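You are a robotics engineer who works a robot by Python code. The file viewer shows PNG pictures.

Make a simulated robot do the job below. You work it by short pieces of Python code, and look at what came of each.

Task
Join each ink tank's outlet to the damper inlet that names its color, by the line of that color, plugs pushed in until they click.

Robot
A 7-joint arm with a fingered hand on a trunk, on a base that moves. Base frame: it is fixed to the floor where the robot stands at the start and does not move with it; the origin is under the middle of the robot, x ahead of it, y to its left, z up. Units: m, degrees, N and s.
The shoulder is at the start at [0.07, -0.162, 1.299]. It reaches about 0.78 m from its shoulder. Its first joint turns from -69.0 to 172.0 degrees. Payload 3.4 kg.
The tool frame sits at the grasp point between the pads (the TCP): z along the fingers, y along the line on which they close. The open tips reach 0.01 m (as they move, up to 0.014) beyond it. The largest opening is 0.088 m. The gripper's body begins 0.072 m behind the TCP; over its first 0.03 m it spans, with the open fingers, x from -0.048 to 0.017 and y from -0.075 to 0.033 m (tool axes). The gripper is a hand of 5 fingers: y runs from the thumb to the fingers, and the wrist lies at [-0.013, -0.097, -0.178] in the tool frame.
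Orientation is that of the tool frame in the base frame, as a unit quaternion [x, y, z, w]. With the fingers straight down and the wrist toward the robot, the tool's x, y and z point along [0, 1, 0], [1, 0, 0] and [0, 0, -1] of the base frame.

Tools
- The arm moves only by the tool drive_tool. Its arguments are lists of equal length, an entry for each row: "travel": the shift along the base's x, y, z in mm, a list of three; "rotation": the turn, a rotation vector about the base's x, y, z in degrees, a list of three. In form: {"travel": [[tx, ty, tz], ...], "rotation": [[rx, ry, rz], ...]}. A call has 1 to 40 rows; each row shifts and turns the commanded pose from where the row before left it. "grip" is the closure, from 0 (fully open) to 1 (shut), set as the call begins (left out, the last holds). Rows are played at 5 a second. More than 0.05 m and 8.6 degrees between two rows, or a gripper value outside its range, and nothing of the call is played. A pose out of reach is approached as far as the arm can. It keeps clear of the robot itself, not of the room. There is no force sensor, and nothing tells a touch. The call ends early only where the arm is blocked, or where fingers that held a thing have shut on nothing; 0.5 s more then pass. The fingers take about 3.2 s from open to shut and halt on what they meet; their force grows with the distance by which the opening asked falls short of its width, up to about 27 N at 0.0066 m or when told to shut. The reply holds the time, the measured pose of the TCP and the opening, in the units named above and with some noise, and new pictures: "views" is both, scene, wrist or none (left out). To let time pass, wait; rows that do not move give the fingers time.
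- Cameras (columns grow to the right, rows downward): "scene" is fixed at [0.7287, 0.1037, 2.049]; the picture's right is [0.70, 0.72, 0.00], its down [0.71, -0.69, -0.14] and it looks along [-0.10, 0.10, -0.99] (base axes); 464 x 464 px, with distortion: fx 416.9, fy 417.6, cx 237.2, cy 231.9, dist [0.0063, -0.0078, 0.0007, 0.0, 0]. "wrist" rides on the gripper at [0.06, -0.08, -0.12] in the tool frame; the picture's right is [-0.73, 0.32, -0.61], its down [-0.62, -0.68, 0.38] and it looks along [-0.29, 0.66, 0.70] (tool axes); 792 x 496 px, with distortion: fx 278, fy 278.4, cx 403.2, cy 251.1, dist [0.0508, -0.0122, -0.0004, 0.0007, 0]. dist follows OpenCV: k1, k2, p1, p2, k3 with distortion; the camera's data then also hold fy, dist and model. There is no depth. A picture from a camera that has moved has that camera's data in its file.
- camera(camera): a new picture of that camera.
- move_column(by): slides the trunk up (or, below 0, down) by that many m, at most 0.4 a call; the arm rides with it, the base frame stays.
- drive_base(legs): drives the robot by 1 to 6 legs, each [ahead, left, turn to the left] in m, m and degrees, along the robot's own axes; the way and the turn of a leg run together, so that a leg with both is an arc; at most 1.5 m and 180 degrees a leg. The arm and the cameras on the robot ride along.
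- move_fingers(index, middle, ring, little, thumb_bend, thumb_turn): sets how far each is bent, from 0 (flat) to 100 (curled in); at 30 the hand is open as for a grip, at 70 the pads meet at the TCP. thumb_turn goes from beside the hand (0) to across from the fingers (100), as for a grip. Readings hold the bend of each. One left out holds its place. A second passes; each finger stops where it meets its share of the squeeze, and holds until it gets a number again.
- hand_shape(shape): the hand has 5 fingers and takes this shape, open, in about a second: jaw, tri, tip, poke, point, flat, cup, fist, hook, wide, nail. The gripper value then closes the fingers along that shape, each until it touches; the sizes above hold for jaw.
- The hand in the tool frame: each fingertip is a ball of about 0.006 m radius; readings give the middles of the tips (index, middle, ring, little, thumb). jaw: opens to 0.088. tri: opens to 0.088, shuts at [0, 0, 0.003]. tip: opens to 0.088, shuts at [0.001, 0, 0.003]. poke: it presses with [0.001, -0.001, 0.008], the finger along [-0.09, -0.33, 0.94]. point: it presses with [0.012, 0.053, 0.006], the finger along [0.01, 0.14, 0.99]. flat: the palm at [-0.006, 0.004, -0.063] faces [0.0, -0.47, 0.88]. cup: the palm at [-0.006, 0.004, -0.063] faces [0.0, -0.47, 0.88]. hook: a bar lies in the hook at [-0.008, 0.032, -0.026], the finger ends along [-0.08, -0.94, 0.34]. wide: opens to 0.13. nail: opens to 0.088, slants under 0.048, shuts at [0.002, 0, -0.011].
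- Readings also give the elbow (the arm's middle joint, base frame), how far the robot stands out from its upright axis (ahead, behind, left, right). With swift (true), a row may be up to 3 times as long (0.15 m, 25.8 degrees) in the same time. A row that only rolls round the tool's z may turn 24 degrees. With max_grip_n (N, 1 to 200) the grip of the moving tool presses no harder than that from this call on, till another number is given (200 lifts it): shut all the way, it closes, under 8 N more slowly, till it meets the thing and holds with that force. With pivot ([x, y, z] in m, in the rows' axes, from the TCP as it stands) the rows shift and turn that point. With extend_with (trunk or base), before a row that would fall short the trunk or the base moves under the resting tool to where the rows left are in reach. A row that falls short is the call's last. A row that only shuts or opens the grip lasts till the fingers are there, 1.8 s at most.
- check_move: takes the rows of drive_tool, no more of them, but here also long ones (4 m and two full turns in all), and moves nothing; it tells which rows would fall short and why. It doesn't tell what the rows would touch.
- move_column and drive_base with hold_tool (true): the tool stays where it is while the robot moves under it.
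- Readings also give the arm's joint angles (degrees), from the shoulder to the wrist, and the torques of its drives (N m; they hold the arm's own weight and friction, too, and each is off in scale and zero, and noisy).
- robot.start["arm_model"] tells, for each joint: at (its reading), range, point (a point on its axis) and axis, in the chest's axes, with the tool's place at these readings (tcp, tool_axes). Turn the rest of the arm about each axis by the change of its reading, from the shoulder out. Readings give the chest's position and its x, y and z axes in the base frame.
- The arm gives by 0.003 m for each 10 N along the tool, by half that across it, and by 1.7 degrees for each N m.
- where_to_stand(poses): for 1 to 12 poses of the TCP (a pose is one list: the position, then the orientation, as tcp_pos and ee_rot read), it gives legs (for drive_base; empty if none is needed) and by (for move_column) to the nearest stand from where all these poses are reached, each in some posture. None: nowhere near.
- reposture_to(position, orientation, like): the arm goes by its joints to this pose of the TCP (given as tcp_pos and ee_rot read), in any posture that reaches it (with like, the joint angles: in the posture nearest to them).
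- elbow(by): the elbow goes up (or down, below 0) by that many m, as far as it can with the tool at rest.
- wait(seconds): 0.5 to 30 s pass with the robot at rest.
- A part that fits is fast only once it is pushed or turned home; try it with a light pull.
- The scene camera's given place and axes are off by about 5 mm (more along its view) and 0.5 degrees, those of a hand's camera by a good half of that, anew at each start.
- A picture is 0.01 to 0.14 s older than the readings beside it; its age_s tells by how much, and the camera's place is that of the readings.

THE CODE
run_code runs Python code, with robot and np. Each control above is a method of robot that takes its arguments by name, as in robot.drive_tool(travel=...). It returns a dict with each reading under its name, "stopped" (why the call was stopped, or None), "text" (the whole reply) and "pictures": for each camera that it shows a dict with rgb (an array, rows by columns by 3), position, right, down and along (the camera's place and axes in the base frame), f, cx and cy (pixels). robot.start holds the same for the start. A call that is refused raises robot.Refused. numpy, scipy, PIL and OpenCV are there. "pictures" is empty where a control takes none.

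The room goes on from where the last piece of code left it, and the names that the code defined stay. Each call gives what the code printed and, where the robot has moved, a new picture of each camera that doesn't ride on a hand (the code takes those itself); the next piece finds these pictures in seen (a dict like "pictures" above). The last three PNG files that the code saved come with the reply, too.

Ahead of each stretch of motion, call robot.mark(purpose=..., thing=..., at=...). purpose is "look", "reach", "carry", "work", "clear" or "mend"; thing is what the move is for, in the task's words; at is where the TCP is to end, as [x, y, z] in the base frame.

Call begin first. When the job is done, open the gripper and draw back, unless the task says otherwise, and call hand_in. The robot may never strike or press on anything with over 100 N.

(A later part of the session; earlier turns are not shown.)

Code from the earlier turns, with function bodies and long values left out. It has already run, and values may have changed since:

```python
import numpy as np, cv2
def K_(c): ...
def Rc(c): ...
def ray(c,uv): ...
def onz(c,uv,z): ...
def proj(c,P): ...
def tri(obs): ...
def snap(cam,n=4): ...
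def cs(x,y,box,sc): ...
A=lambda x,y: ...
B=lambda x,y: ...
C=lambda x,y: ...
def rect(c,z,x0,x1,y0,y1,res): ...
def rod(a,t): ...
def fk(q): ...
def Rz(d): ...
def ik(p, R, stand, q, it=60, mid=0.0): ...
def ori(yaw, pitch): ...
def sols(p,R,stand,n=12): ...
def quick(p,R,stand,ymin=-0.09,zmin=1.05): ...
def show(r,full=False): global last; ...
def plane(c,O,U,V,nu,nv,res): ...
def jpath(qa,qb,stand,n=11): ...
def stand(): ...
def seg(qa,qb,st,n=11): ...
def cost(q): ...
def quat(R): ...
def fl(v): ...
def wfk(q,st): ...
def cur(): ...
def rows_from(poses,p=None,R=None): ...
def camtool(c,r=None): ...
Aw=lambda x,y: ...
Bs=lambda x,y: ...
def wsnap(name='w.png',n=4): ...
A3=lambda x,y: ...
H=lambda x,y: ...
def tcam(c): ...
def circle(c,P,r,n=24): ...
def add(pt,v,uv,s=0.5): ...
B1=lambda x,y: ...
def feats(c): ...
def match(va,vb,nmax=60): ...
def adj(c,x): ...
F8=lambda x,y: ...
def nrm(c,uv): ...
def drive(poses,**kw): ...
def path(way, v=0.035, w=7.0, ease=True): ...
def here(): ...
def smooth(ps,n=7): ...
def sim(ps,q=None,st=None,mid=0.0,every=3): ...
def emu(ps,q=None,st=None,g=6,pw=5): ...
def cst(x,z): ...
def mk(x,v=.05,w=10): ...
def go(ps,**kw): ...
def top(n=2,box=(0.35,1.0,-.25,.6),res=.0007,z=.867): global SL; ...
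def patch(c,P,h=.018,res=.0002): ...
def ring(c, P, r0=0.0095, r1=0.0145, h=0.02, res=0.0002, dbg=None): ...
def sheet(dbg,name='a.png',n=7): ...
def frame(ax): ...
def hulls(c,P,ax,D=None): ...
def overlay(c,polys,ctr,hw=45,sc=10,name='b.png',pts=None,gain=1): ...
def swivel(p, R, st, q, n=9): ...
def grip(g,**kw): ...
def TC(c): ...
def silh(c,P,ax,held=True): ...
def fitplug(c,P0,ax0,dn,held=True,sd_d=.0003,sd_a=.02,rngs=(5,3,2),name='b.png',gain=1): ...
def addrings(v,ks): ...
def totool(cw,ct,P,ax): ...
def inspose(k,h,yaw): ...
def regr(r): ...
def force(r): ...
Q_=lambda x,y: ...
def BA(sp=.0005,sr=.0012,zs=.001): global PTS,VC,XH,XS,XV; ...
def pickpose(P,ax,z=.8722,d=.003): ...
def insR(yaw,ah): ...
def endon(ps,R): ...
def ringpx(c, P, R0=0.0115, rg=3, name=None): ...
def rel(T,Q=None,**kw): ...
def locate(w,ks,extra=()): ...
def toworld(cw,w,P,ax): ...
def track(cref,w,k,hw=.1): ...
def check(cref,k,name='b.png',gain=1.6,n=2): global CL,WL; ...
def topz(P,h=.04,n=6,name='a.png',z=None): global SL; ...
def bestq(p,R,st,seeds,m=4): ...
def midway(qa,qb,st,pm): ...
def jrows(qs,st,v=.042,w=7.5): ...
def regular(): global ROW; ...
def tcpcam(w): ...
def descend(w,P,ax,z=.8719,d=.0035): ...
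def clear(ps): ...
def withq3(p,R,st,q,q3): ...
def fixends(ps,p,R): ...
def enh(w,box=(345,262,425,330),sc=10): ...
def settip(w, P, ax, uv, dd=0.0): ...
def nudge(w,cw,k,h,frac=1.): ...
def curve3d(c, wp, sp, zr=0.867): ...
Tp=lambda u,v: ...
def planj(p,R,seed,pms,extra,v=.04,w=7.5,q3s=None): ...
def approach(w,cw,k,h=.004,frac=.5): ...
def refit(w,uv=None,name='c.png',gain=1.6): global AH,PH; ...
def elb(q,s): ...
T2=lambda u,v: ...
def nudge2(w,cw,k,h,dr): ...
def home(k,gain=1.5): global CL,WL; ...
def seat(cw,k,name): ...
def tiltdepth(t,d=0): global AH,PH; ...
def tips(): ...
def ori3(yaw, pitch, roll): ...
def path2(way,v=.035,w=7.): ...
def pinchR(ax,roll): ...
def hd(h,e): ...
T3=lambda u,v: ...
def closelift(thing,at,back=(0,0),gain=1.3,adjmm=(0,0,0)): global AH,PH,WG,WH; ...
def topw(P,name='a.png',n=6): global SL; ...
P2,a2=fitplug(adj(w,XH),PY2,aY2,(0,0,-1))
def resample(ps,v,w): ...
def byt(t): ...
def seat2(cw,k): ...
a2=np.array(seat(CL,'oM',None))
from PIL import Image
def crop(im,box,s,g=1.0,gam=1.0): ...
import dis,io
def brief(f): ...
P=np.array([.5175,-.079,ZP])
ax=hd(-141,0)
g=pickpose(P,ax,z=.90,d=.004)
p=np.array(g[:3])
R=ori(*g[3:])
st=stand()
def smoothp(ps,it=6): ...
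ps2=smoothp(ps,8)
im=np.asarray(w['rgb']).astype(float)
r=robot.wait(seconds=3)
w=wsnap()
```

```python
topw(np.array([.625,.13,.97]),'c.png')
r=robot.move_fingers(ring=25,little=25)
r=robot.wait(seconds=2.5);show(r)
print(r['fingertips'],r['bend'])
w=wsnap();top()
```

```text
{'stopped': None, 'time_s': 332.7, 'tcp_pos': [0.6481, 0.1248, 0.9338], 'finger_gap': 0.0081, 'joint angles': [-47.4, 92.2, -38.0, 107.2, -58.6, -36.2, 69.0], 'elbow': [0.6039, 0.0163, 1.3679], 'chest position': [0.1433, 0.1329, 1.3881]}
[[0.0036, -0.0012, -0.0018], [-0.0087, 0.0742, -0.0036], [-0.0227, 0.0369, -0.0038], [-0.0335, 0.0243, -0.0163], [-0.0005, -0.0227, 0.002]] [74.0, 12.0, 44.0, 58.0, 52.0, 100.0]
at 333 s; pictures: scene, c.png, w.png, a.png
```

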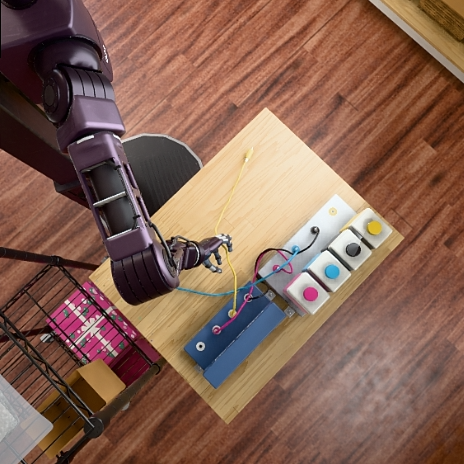

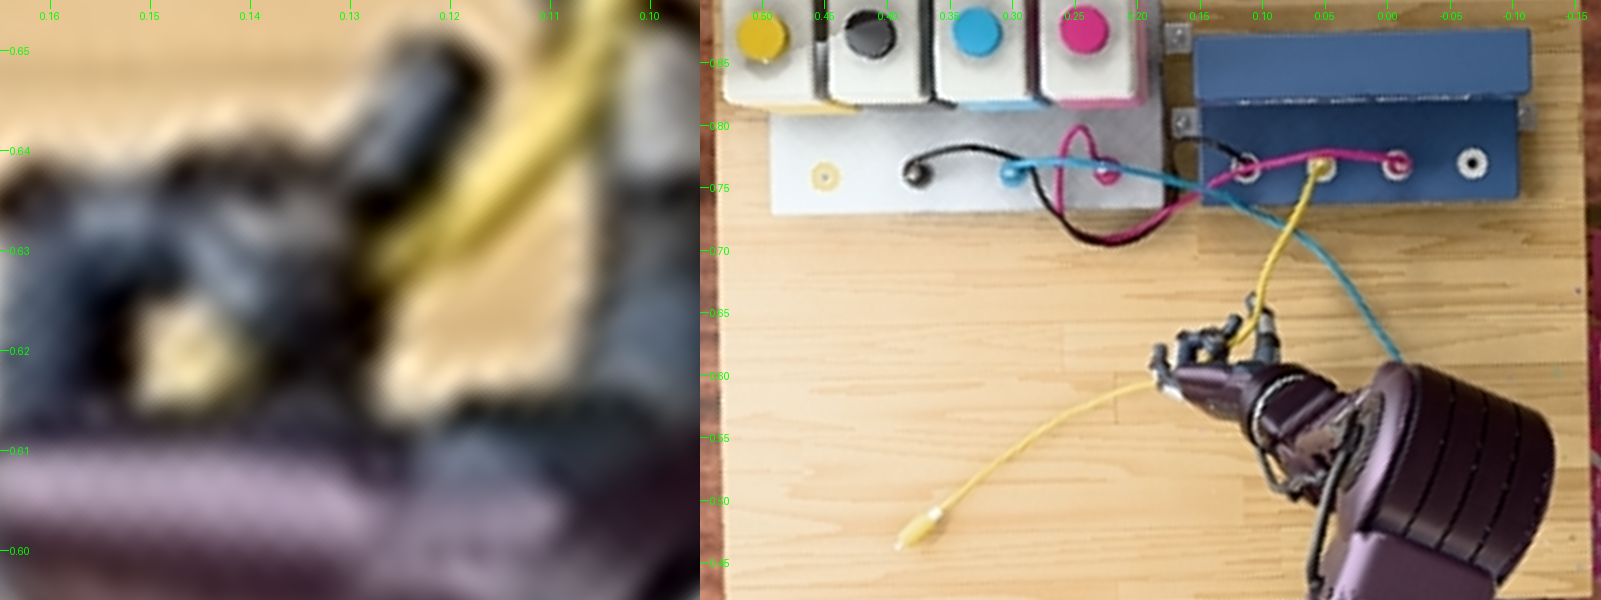

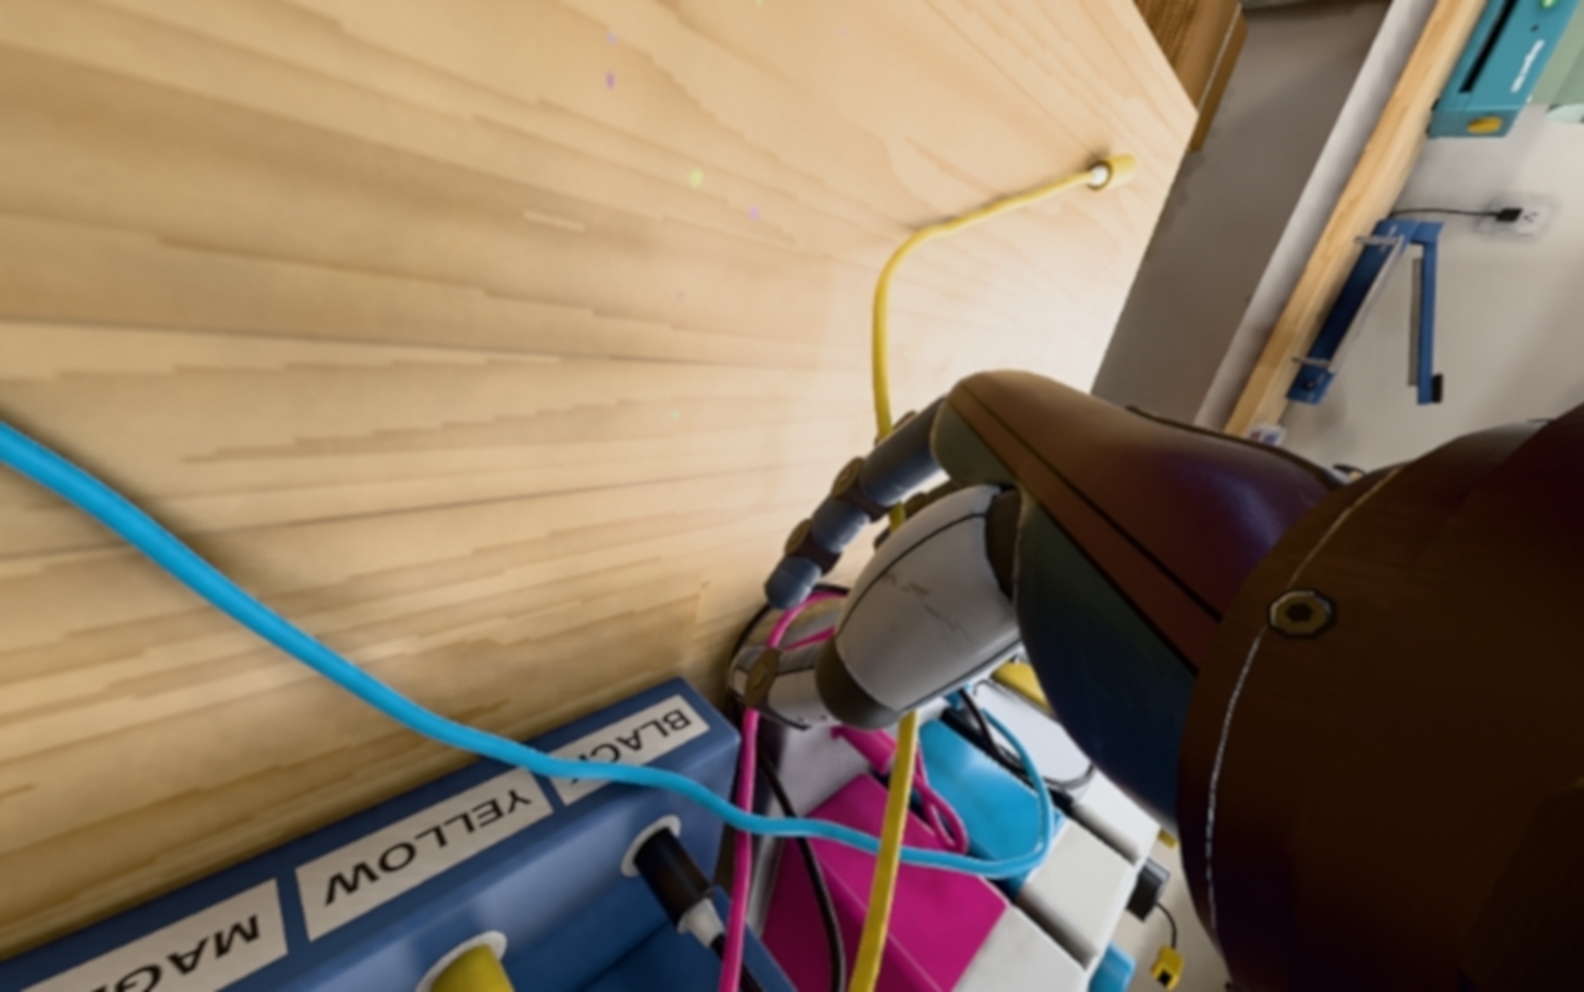

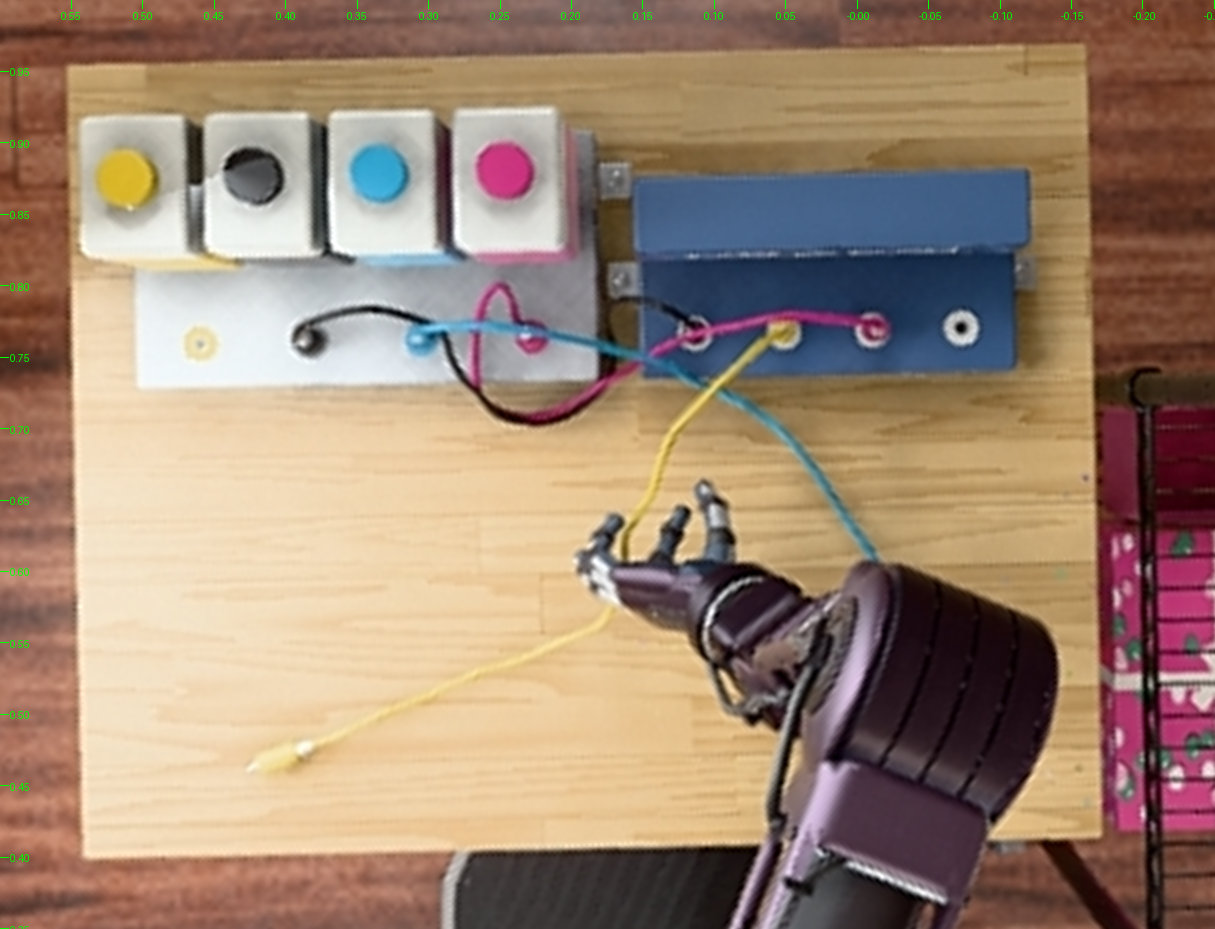

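```python
rest=ps2[8:]
dz=np.array([.012,.034,.056,.070,.074,.068,.054,.036,.016,.006,.001,0])
dxy=np.array([[0,.006],[.002,.012],[.004,.014],[.005,.012],[.004,.008],[.002,.004],[0,0],[0,0],[.004,0],[0,0],[0,0],[0,0]])
ps3=[(x+np.r_[d2,d],Q) for (x,Q),d,d2 in zip(rest,dz,dxy)]
t=robot.check_move(**rows_from(ps3))['text'];print(t,clear(ps3))
if 'every row' in t:
    robot.mark(purpose='mend',thing='yellow line caught between two fingers',at=fl(ps3[4][0]))
    r=go(ps3[:5])
    print(r['bend'])
    w=wsnap();top()
```

```text
every row is in reach
fingertips at the last pose, as now bent (base frame): [[0.518, -0.079, 0.903], [0.48, -0.012, 0.903], [0.515, -0.033, 0.9], [0.533, -0.035, 0.911], [0.535, -0.094, 0.899]] [0.077 0.02 ]
{'stopped': None, 'time_s': 334.3, 'tcp_pos': [0.5847, 0.0583, 1.027], 'finger_gap': 0.0081, 'joint angles': [-33.0, 119.7, -60.7, 122.0, -104.6, -11.3, 127.3], 'elbow': [0.6049, 0.0952, 1.4881], 'chest position': [0.1434, 0.1356, 1.3864]}
[74.0, 12.0, 30.0, 46.0, 50.0, 100.0]
at 334 s; pictures: scene, w.png, a.png
```

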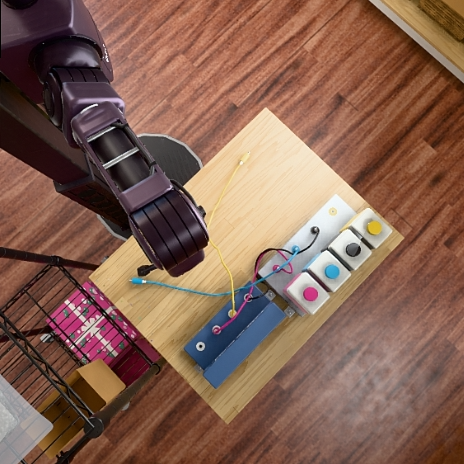

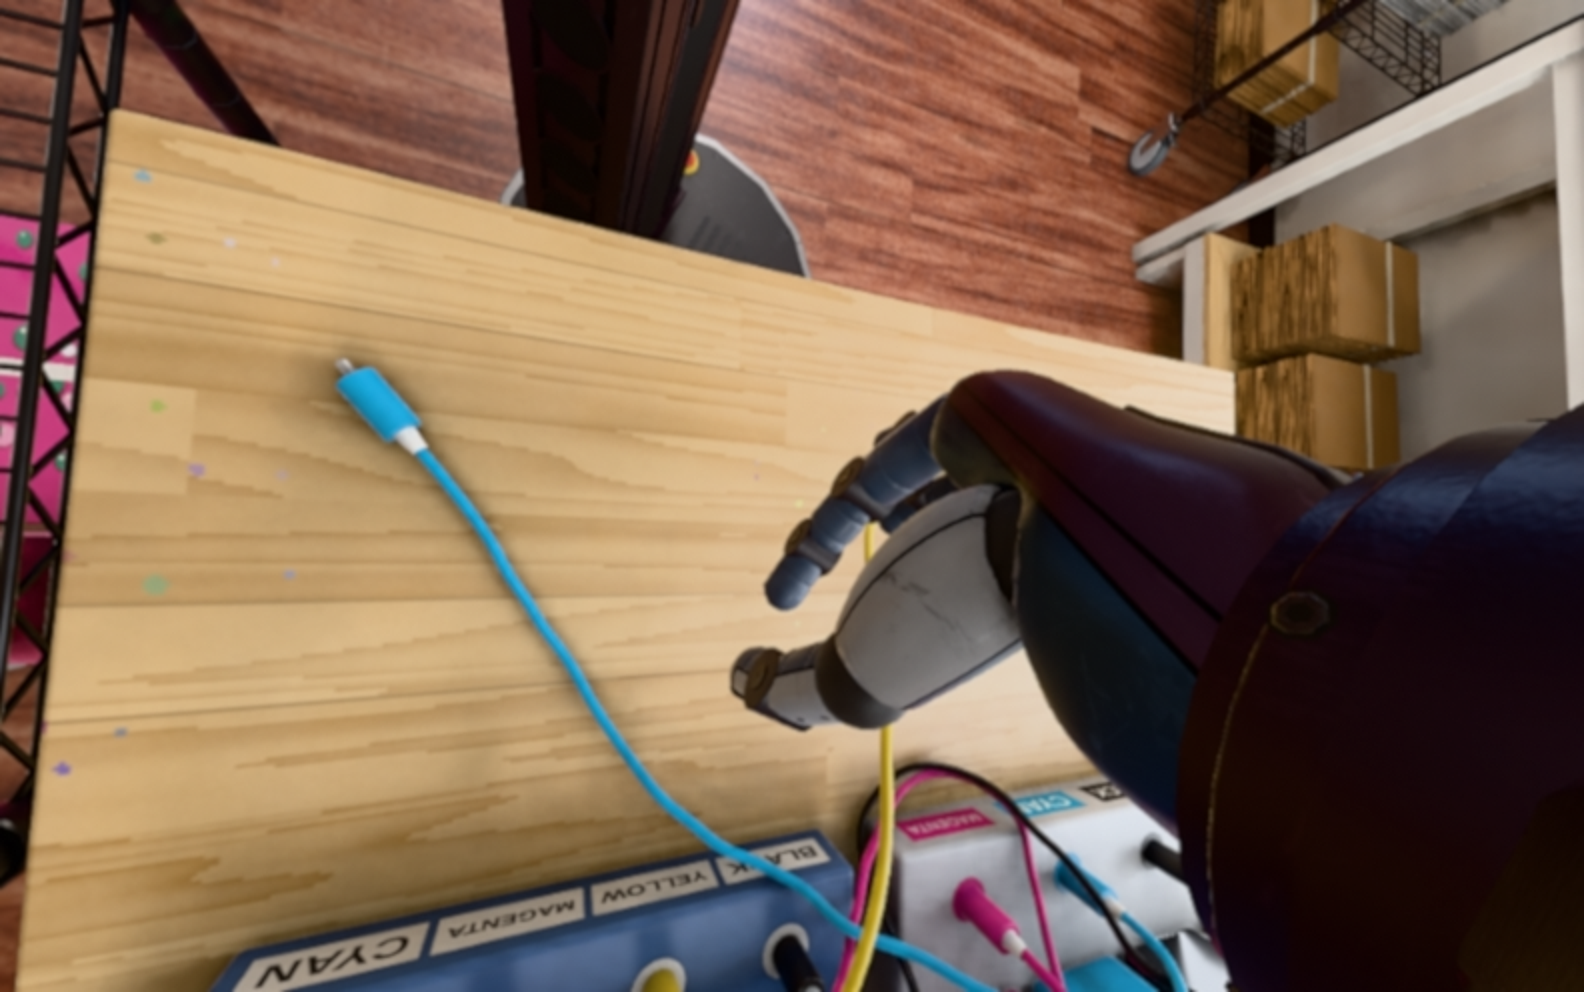

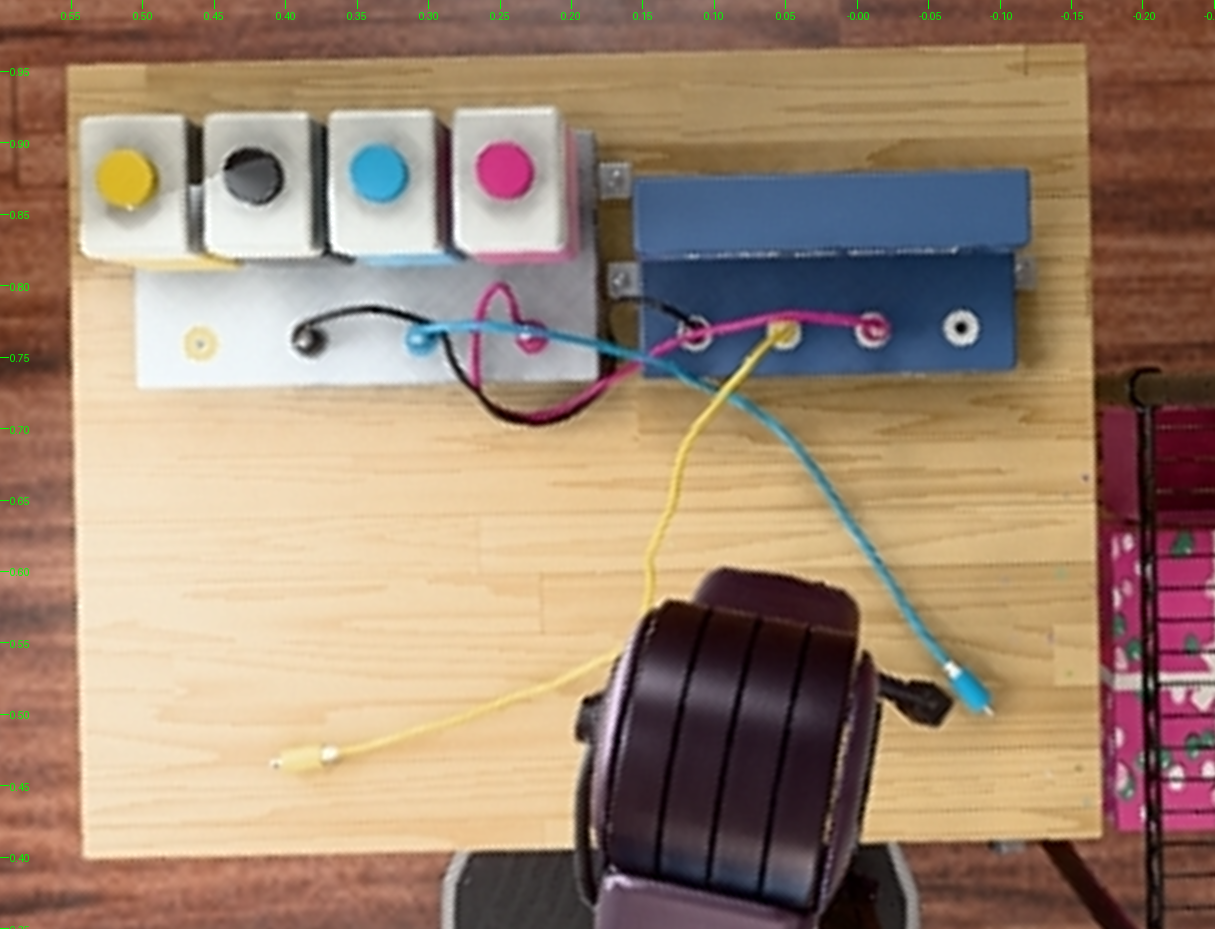

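```python
P2,a2=fitplug(adj(w,XH),P,ax,(0,0,-1))
print(P2,a2,np.degrees(np.arctan2(a2[1],a2[0])))
g=pickpose(P2,a2,z=.90,d=.004);print(g)
p=np.array(g[:3]);R=ori(*g[3:]);st=stand()
for q3 in [-130,-120,-110,-100,-90]:
  for z in(.90,.8713):
    q=withq3(np.r_[p[:2],z],R,st,np.array([-9,80,q3,70,-150,-55,175.]),q3);print(q.round(0))
print(robot.check_move(**rows_from(ps3[5:]+[(np.r_[p[:2],.8713],R)]))['text'])
print([j['range'] for j in robot.start['arm_model']['joints']] if 'joints' in robot.start['arm_model'] else robot.start['arm_model'])
print(brief(jpath))
```

```text
Traceback (most recent call last):
  File "code201", line 1, in <module>
    P2,a2=fitplug(adj(w,XH),P,ax,(0,0,-1))
          ~~~~~~~^^^^^^^^^^^^^^^^^^^^^^^^^
  File "code40", line 29, in fitplug
    if name: overlay(c,hulls(c,P,ax),proj(c,P),45,10,name,pts=E,gain=gain)
             ~~~~~~~^^^^^^^^^^^^^^^^^^^^^^^^^^^^^^^^^^^^^^^^^^^^^^^^^^^^^^
  File "code34", line 14, in overlay
    im=crop(cc,(x0,y0,x0+2*hw,y0+2*hw),sc,name,pts=pts);d=ImageDraw.Draw(im)
TypeError: crop() got an unexpected keyword argument 'pts'
at 334 s; pictures: none, as the robot has not moved
```

```python
print(brief(overlay))
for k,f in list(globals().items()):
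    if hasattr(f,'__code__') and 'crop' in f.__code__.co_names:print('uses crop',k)
# names that helpers rely on
import types
used=set()
def names(co):
    s=set(i.argval for i in dis.get_instructions(co) if i.opname=='LOAD_GLOBAL')
    for c_ in co.co_consts:
        if isinstance(c_,types.CodeType):s|=names(c_)
    return s
for k,f in list(globals().items()):
    if isinstance(f,types.FunctionType) and f.__code__.co_filename.startswith('code'):
        for n_ in names(f.__code__):
            if n_ in('st','s','c','t','rest','dz','dxy','brief','names','used','ims','qn','q1','qg','qm','io','dis','n','f','g','p','R','P','ax','w','r','h','b','im','k','q'):print(k,n_)
```

```text
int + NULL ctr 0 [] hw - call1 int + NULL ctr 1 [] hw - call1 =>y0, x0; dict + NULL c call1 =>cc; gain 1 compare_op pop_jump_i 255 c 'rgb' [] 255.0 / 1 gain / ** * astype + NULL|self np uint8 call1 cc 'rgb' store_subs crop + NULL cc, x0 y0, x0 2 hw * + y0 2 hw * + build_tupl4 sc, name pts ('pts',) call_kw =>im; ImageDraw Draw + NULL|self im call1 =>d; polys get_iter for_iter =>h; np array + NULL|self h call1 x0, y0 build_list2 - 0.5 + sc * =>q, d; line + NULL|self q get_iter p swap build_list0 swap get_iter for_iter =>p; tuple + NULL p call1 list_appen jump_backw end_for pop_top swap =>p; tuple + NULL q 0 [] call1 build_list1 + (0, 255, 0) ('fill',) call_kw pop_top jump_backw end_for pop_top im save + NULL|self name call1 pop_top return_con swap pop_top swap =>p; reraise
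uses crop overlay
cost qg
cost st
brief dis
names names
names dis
at 334 s; pictures: none, as the robot has not moved
```

```python
gcrop=crop
from PIL import ImageDraw
def crop(c,box,sc,name,pts=None):
    im=Image.fromarray(np.asarray(c['rgb']).astype(np.uint8)).crop(box).resize(((box[2]-box[0])*sc,(box[3]-box[1])*sc),Image.BICUBIC)
    d=ImageDraw.Draw(im)
    for u in range((box[0]//10+1)*10,box[2],10):
        x=(u-box[0]+.5)*sc;d.line([(x,0),(x,8)],fill=(0,255,0));d.text((x-8,10),str(u),fill=(0,255,0))
    for v in range((box[1]//10+1)*10,box[3],10):
        y=(v-box[1]+.5)*sc;d.line([(0,y),(8,y)],fill=(0,255,0));d.text((10,y-5),str(v),fill=(0,255,0))
    if pts is not None:
        for u,v in np.atleast_2d(pts):
            x,y=(u-box[0]+.5)*sc,(v-box[1]+.5)*sc;d.ellipse([x-2,y-2,x+2,y+2],outline=(255,0,0))
    im.save(name);return im
P2,a2=fitplug(adj(w,XH),P,ax,(0,0,-1))
print(P2,a2,np.degrees(np.arctan2(a2[1],a2[0])))
g=pickpose(P2,a2,z=.90,d=.004);print(g)
p=np.array(g[:3]);R=ori(*g[3:]);st=stand()
for q3 in [-130,-120,-110,-100,-90]:
  for z in(.90,.8713):
    q=withq3(np.r_[p[:2],z],R,st,np.array([-9,80,q3,70,-150,-55,175.]),q3);print(q.round(0))
print(robot.check_move(**rows_from(ps3[5:]+[(np.r_[p[:2],.8713],R)]))['text'])
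print(robot.start['arm_model'])
print(brief(jpath))
```

```text
plug [ 0.5166 -0.0783  0.8687] axis [-0.7466 -0.6653 -0.0004] tip [ 0.4994 -0.0936  0.8687] bias [0.49 0.32] cost 6.2
[ 0.5166 -0.0783  0.8687] [-0.7466 -0.6653 -0.0004] -138.29430067717226
(np.float64(0.5188776189710901), np.float64(-0.0748446817614303), 0.9, np.float64(131.70569932282774), 10)
[  12.   78. -130.   70. -140.  -58.  169.]
[   9.   72. -130.   62. -136.  -61.  170.]
[   5.   79. -120.   70. -144.  -56.  171.]
[   3.   73. -120.   62. -141.  -59.  172.]
[  -3.   80. -110.   70. -147.  -55.  173.]
[  -4.   74. -110.   62. -146.  -57.  174.]
[ -11.   80. -100.   70. -150.  -55.  174.]
[ -11.   74. -100.   62. -150.  -56.  177.]
[ -19.   80.  -90.   70. -153.  -54.  176.]
[ -17.   75.  -90.   62. -155.  -55.  179.]
would fall short: row 4, 5, 7, 8 (row 4: joint 1, 7 at its end (1 is at the shoulder); short by 0.012 m and 3.0 degrees; another posture of the arm reaches the last pose; with extend_with the robot looks for a place from which the rows are in reach)
fingertips at the last pose, as now bent (base frame): [[0.515, -0.083, 0.871], [0.474, -0.017, 0.871], [0.5, -0.026, 0.866], [0.521, -0.028, 0.877], [0.532, -0.097, 0.867]]
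{'at': [151.93, -12.37, -83.43, 114.65, -67.37, 80.78, -53.4], 'range': [[-66.0, 170.0], [-23.0, 147.0], [-147.0, 147.0], [2.0, 144.0], [-164.0, 164.0], [-81.0, 81.0], [-172.0, 172.0]], 'point': [[0.07, -0.0948, 0.0], [0.07, -0.1614, 0.0], [0.1126, -0.1415, 0.0799], [0.2062, -0.0674, 0.2625], [0.1845, 0.0159, 0.243], [0.118, 0.1565, 0.1575], [0.1511, 0.1566, 0.1136]], 'axis': [[0.0, -1.0, 0.0002], [0.8824, -0.0001, -0.4705], [0.4596, 0.2145, 0.8619], [-0.8651, -0.1117, 0.4891], [-0.3745, 0.7924, -0.4814], [-0.6409, -0.5965, -0.4831], [0.6014, 0.0009, -0.799]], 'slides': [False, False, False, False, False, False, False], 'tcp': [0.2148, 0.1693, -0.0203], 'tool_axes': [[-0.0008, 1.0, 0.0005], [1.0, 0.0008, -0.0006], [-0.0006, 0.0005, -1.0]]}
Rz + NULL stand 2 [] call1 =>B; np array + NULL|self stand 0 [] stand 1 [] stand 3 [] build_list3 call1 =>o; np linspace + NULL|self 0 1 n call3 get_iter for_iter =>t; qa, qb qa - t * + =>q; fk + NULL q call1 unpack_seq =>p, R; =>pts, _; print + NULL '%.1f' t % B, p @ o + round + NULL|self 2 call1 'E' B, pts 3 [] @ o + round + NULL|self 2 call1 'W' B, pts 5 [] @ o + round + NULL|self 2 call1 'z' B, R None None build_slic2 2 build_tupl2 [] @ round + NULL|self 1 call1 call8 pop_top jump_backw end_for pop_top return_con
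at 334 s; pictures: scene, b.png
```

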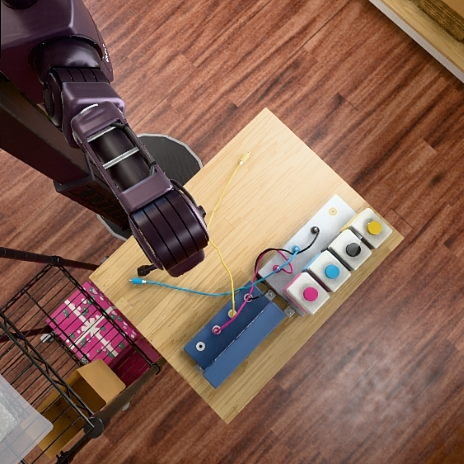

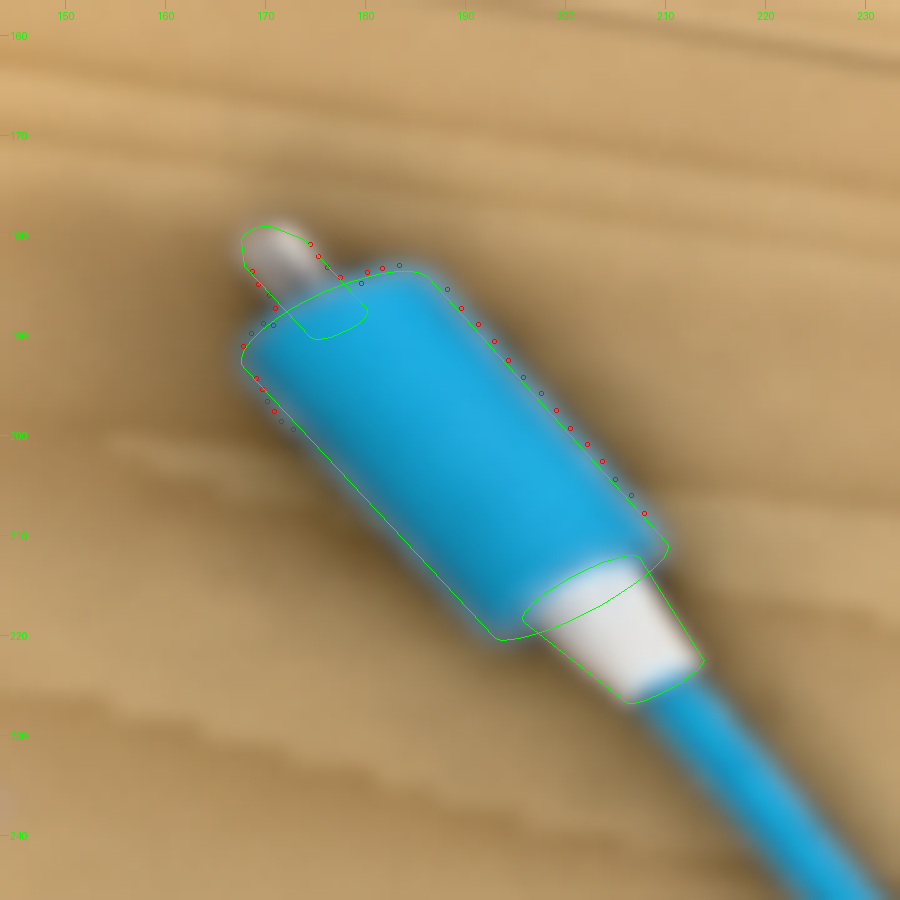

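```python
qn=np.array(last['joint angles'])
for q3 in(-80,):
    qg=withq3(np.r_[p[:2],.935],R,st,np.array([-27,80,-80,70,26,54,-1.]),q3);print(qg.round(0))
    jpath(qn,qg,st)
    print(clear([wfk(qn+(qg-qn)*t,st) for t in np.linspace(0,1,21)]))
# by rows, through the straight wrist
for qs in ([-28,108,-66,110,-70,0,95],[-28,108,-66,110,-40,5,65]):
    ps=fixends(jrows([qn,np.array(qs,float),withq3(p,R,st,qg,-80)],st,.04,7.5),p,R)
    print(len(ps),np.array([x for x,_ in ps]).round(3),robot.check_move(**rows_from(ps))['text'])
```

```text
[-30.  87. -80.  79.  28.  53.  -7.]
0.0 [0.58 0.06 1.03] E [0.61 0.09 1.49] W [0.6  0.06 1.23] z [ 0.4 -0.2 -0.9]
0.1 [0.6  0.01 1.02] E [0.61 0.08 1.48] W [0.61 0.05 1.22] z [ 0.4 -0.4 -0.8]
0.2 [ 0.61 -0.03  1.01] E [0.61 0.07 1.46] W [0.61 0.03 1.2 ] z [ 0.4 -0.5 -0.8]
0.3 [ 0.6  -0.07  1.  ] E [0.61 0.06 1.45] W [0.62 0.01 1.19] z [ 0.3 -0.6 -0.7]
0.4 [ 0.58 -0.1   1.  ] E [0.61 0.05 1.43] W [ 0.62 -0.01  1.18] z [ 0.2 -0.6 -0.7]
0.5 [ 0.56 -0.12  1.  ] E [0.61 0.04 1.42] W [ 0.63 -0.03  1.17] z [ 0.1 -0.7 -0.7]
0.6 [ 0.54 -0.13  0.99] E [0.61 0.03 1.41] W [ 0.63 -0.05  1.15] z [-0.  -0.6 -0.8]
0.7 [ 0.52 -0.12  0.98] E [0.61 0.02 1.39] W [ 0.63 -0.07  1.14] z [-0.1 -0.6 -0.8]
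0.8 [ 0.51 -0.11  0.96] E [0.6  0.01 1.38] W [ 0.62 -0.08  1.13] z [-0.2 -0.4 -0.9]
0.9 [ 0.51 -0.09  0.95] E [ 0.6  -0.    1.36] W [ 0.62 -0.1   1.12] z [-0.2 -0.3 -0.9]
1.0 [ 0.52 -0.07  0.94] E [ 0.59 -0.01  1.35] W [ 0.62 -0.12  1.11] z [-0.1 -0.1 -1. ]
[0.079 0.022]
13 [[ 0.59   0.057  1.021]
 [ 0.603  0.039  1.009]
 [ 0.611  0.004  0.993]
 [ 0.607 -0.031  0.979]
 [ 0.594 -0.066  0.968]
 [ 0.574 -0.094  0.959]
 [ 0.551 -0.11   0.949]
 [ 0.531 -0.113  0.939]
 [ 0.518 -0.108  0.929]
 [ 0.512 -0.098  0.918]
 [ 0.513 -0.086  0.909]
 [ 0.516 -0.079  0.903]
 [ 0.519 -0.075  0.9  ]] every row is in reach
fingertips at the last pose, as now bent (base frame): [[0.515, -0.083, 0.9], [0.475, -0.017, 0.9], [0.501, -0.026, 0.895], [0.521, -0.028, 0.905], [0.532, -0.097, 0.896]]
11 [[ 0.592  0.059  1.024]
 [ 0.605  0.041  1.015]
 [ 0.607  0.006  1.001]
 [ 0.593 -0.025  0.986]
 [ 0.573 -0.051  0.97 ]
 [ 0.554 -0.068  0.955]
 [ 0.537 -0.077  0.94 ]
 [ 0.526 -0.08   0.925]
 [ 0.52  -0.079  0.912]
 [ 0.519 -0.076  0.904]
 [ 0.519 -0.075  0.9  ]] every row is in reach
fingertips at the last pose, as now bent (base frame): [[0.515, -0.083, 0.9], [0.474, -0.017, 0.9], [0.5, -0.026, 0.895], [0.521, -0.028, 0.905], [0.532, -0.097, 0.895]]
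at 334 s; pictures: scene
```

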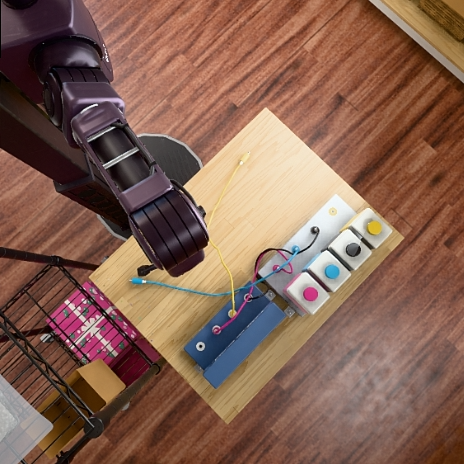

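```python
t=robot.check_move(**rows_from(ps+[(np.r_[p[:2],.8713],R)]))['text'];print(t,clear(ps))
if 'every row' in t:
    robot.mark(purpose='reach',thing='cyan line, damper-end plug',at=fl([p[0],p[1],.8713]))
    r=go(ps,grip=.62,max_grip_n=15)
    print(r['bend'],r.get('shape'),r['fingertips'])
```

```text
every row is in reach
fingertips at the last pose, as now bent (base frame): [[0.515, -0.083, 0.871], [0.474, -0.017, 0.871], [0.5, -0.026, 0.866], [0.521, -0.028, 0.877], [0.532, -0.097, 0.867]] [0.079 0.022]
{'stopped': None, 'time_s': 337.1, 'tcp_pos': [0.518, -0.0786, 0.8987], 'finger_gap': 0.0345, 'joint angles': [4.3, 78.6, -121.1, 69.2, 37.9, 57.9, -10.4], 'elbow': [0.5864, 0.0004, 1.3019], 'chest position': [0.1418, 0.1336, 1.3874]}
[55.0, 55.0, 95.0, 96.0, 54.0, 100.0] tri [[0.0072, 0.0229, 0.0032], [-0.0069, 0.0236, 0.0027], [-0.0212, -0.0059, -0.0461], [-0.0291, -0.0075, -0.0521], [-0.0005, -0.0244, 0.003]]
at 337 s; pictures: scene
```

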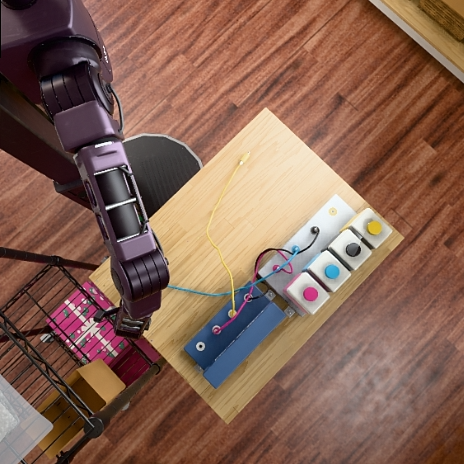

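```python
w=wsnap()
P2,a2=fitplug(adj(w,XH),P2,a2,(0,0,-1))
print(np.degrees(np.arctan2(a2[1],a2[0])),here(),tcpcam(w))
top()
```

```text
plug [ 0.5195 -0.0767  0.8687] axis [-0.7568 -0.6536 -0.0057] tip [ 0.5021 -0.0917  0.8686] bias [ 0.55 -0.11] cost 8.9
-139.18322370432202 (np.float64(0.518), np.float64(-0.0786), np.float64(0.8987), np.float64(131.56954226719714), np.float64(9.568308407687018)) [ 0.5183 -0.0788  0.8996]
at 337 s; pictures: w.png, b.png, a.png
```

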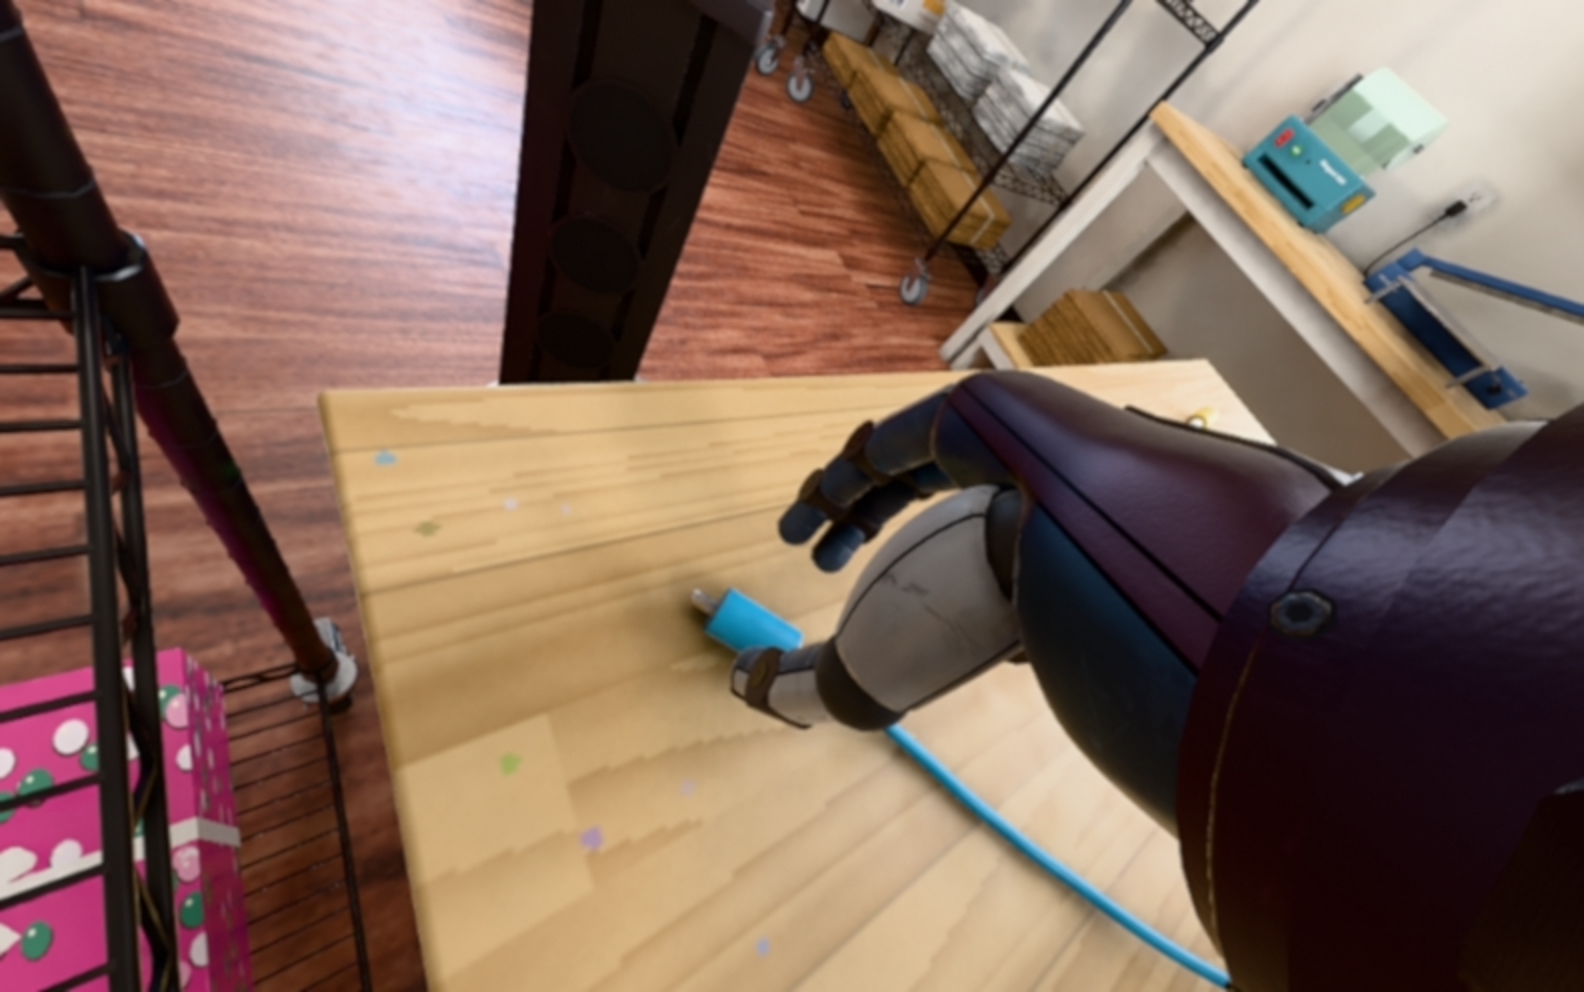

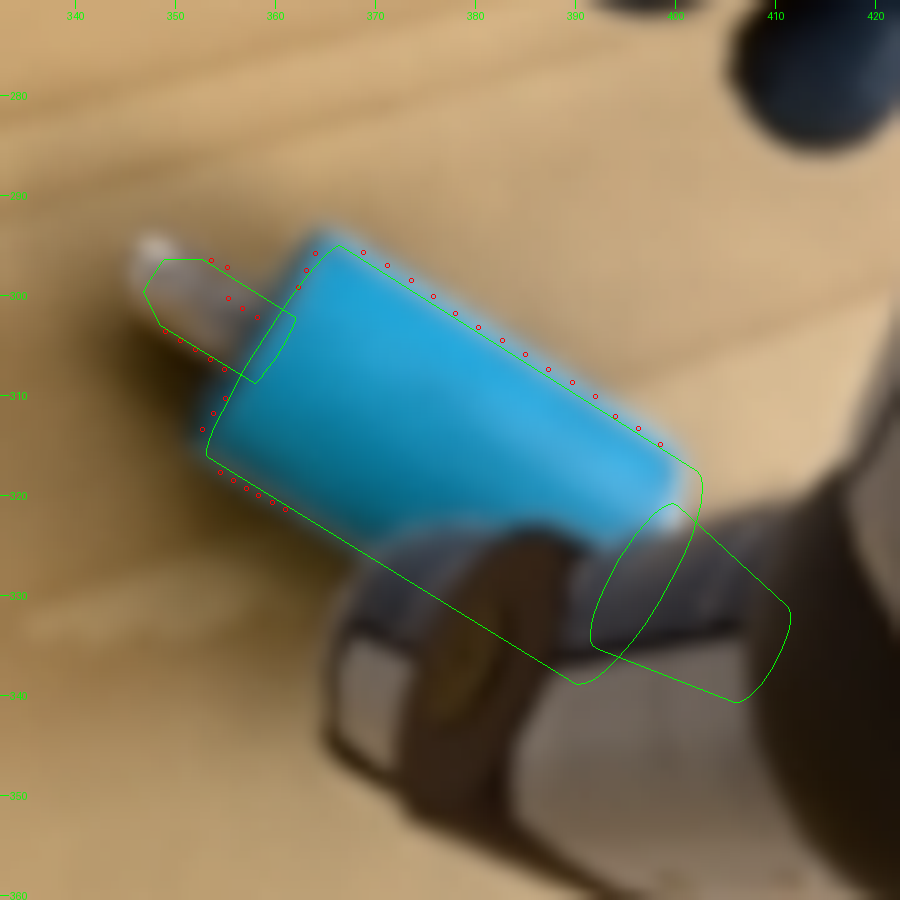

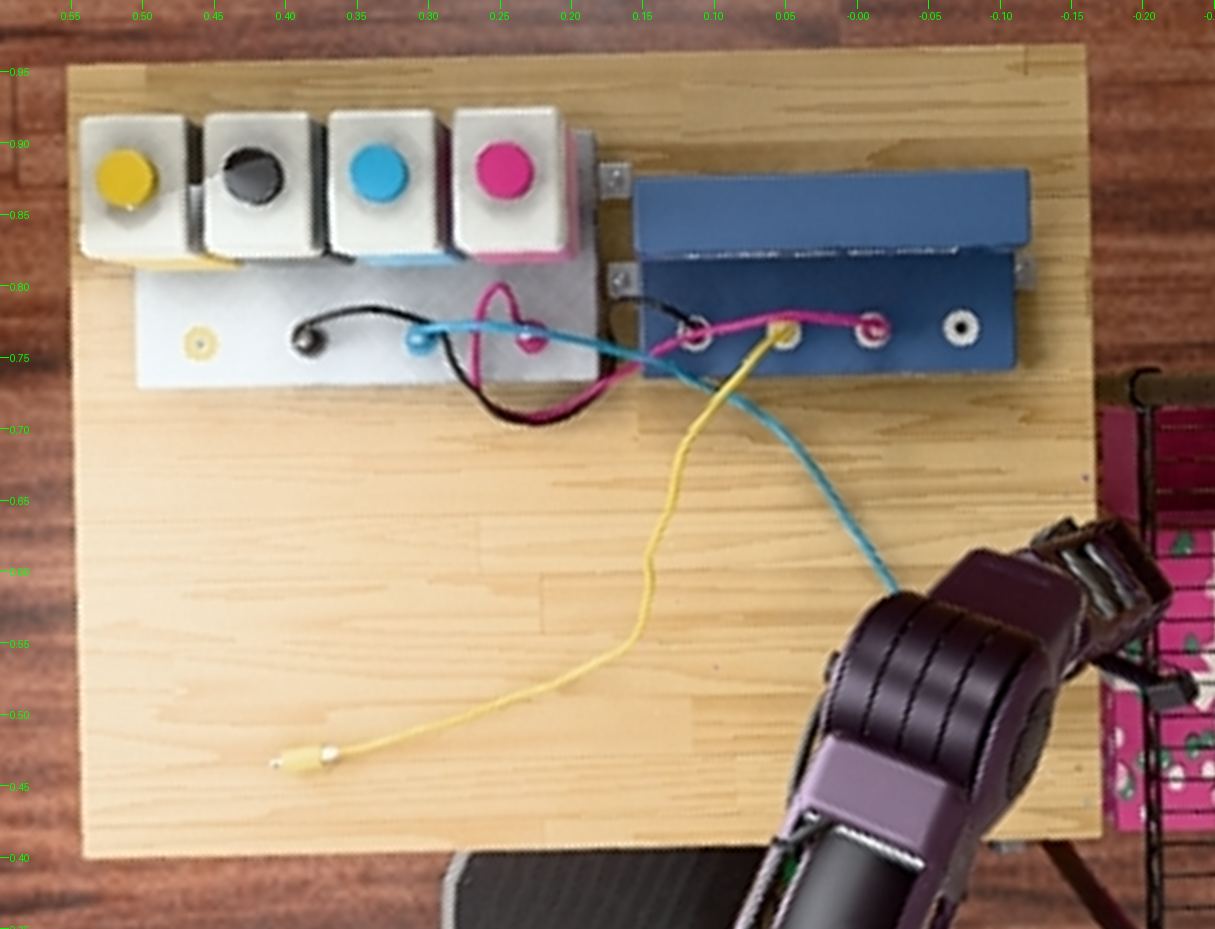

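```python
P2,a2=fitplug(adj(w,XH),P2+.0015*a2,a2,(0,0,-1),rngs=(2.5,1.5,1.5))
a2=a2*[1,1,0];a2/=np.linalg.norm(a2)
r=descend(w,P2,a2,z=.8713,d=.004)
w=wsnap()
P3,a3=fitplug(adj(w,XH),P2,a2,(0,0,-1),name='c.png',rngs=(3,2,1.5))
print(tcpcam(w),pickpose(P3,a3,z=.8713,d=.004),here(),r['fingertips'])
```

```text
plug [ 0.5195 -0.0767  0.8687] axis [-0.7618 -0.6477 -0.0111] tip [ 0.502  -0.0916  0.8685] bias [0.57 0.16] cost 7.2
[  3.6214   5.4312 -27.8503] [-0.4809  0.1291 -1.2209]
{'stopped': None, 'time_s': 338.1, 'tcp_pos': [0.5195, -0.0739, 0.8699], 'finger_gap': 0.0342, 'joint angles': [2.8, 72.7, -120.3, 61.3, 39.5, 59.9, -6.6], 'elbow': [0.5774, 0.0051, 1.2693], 'chest position': [0.1427, 0.1338, 1.3875]}
F [-1.3 -0.5  5.9]
plug [ 0.5197 -0.0772  0.8687] axis [-0.7641 -0.645  -0.0059] tip [ 0.5021 -0.092   0.8686] bias [0.55 0.32] cost 9.3
[ 0.5208 -0.0734  0.8711] (np.float64(0.522102177079859), np.float64(-0.07381876987134481), 0.8713, np.float64(130.1674917838406), 10) (np.float64(0.5195), np.float64(-0.0739), np.float64(0.8699), np.float64(130.386266735582), np.float64(10.338738517210855)) [[0.0072, 0.0229, 0.0032], [-0.0068, 0.0221, 0.0032], [-0.0212, -0.0059, -0.0461], [-0.0291, -0.0075, -0.0521], [-0.0005, -0.0244, 0.003]]
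at 338 s; pictures: scene, b.png, w.png, c.png
```

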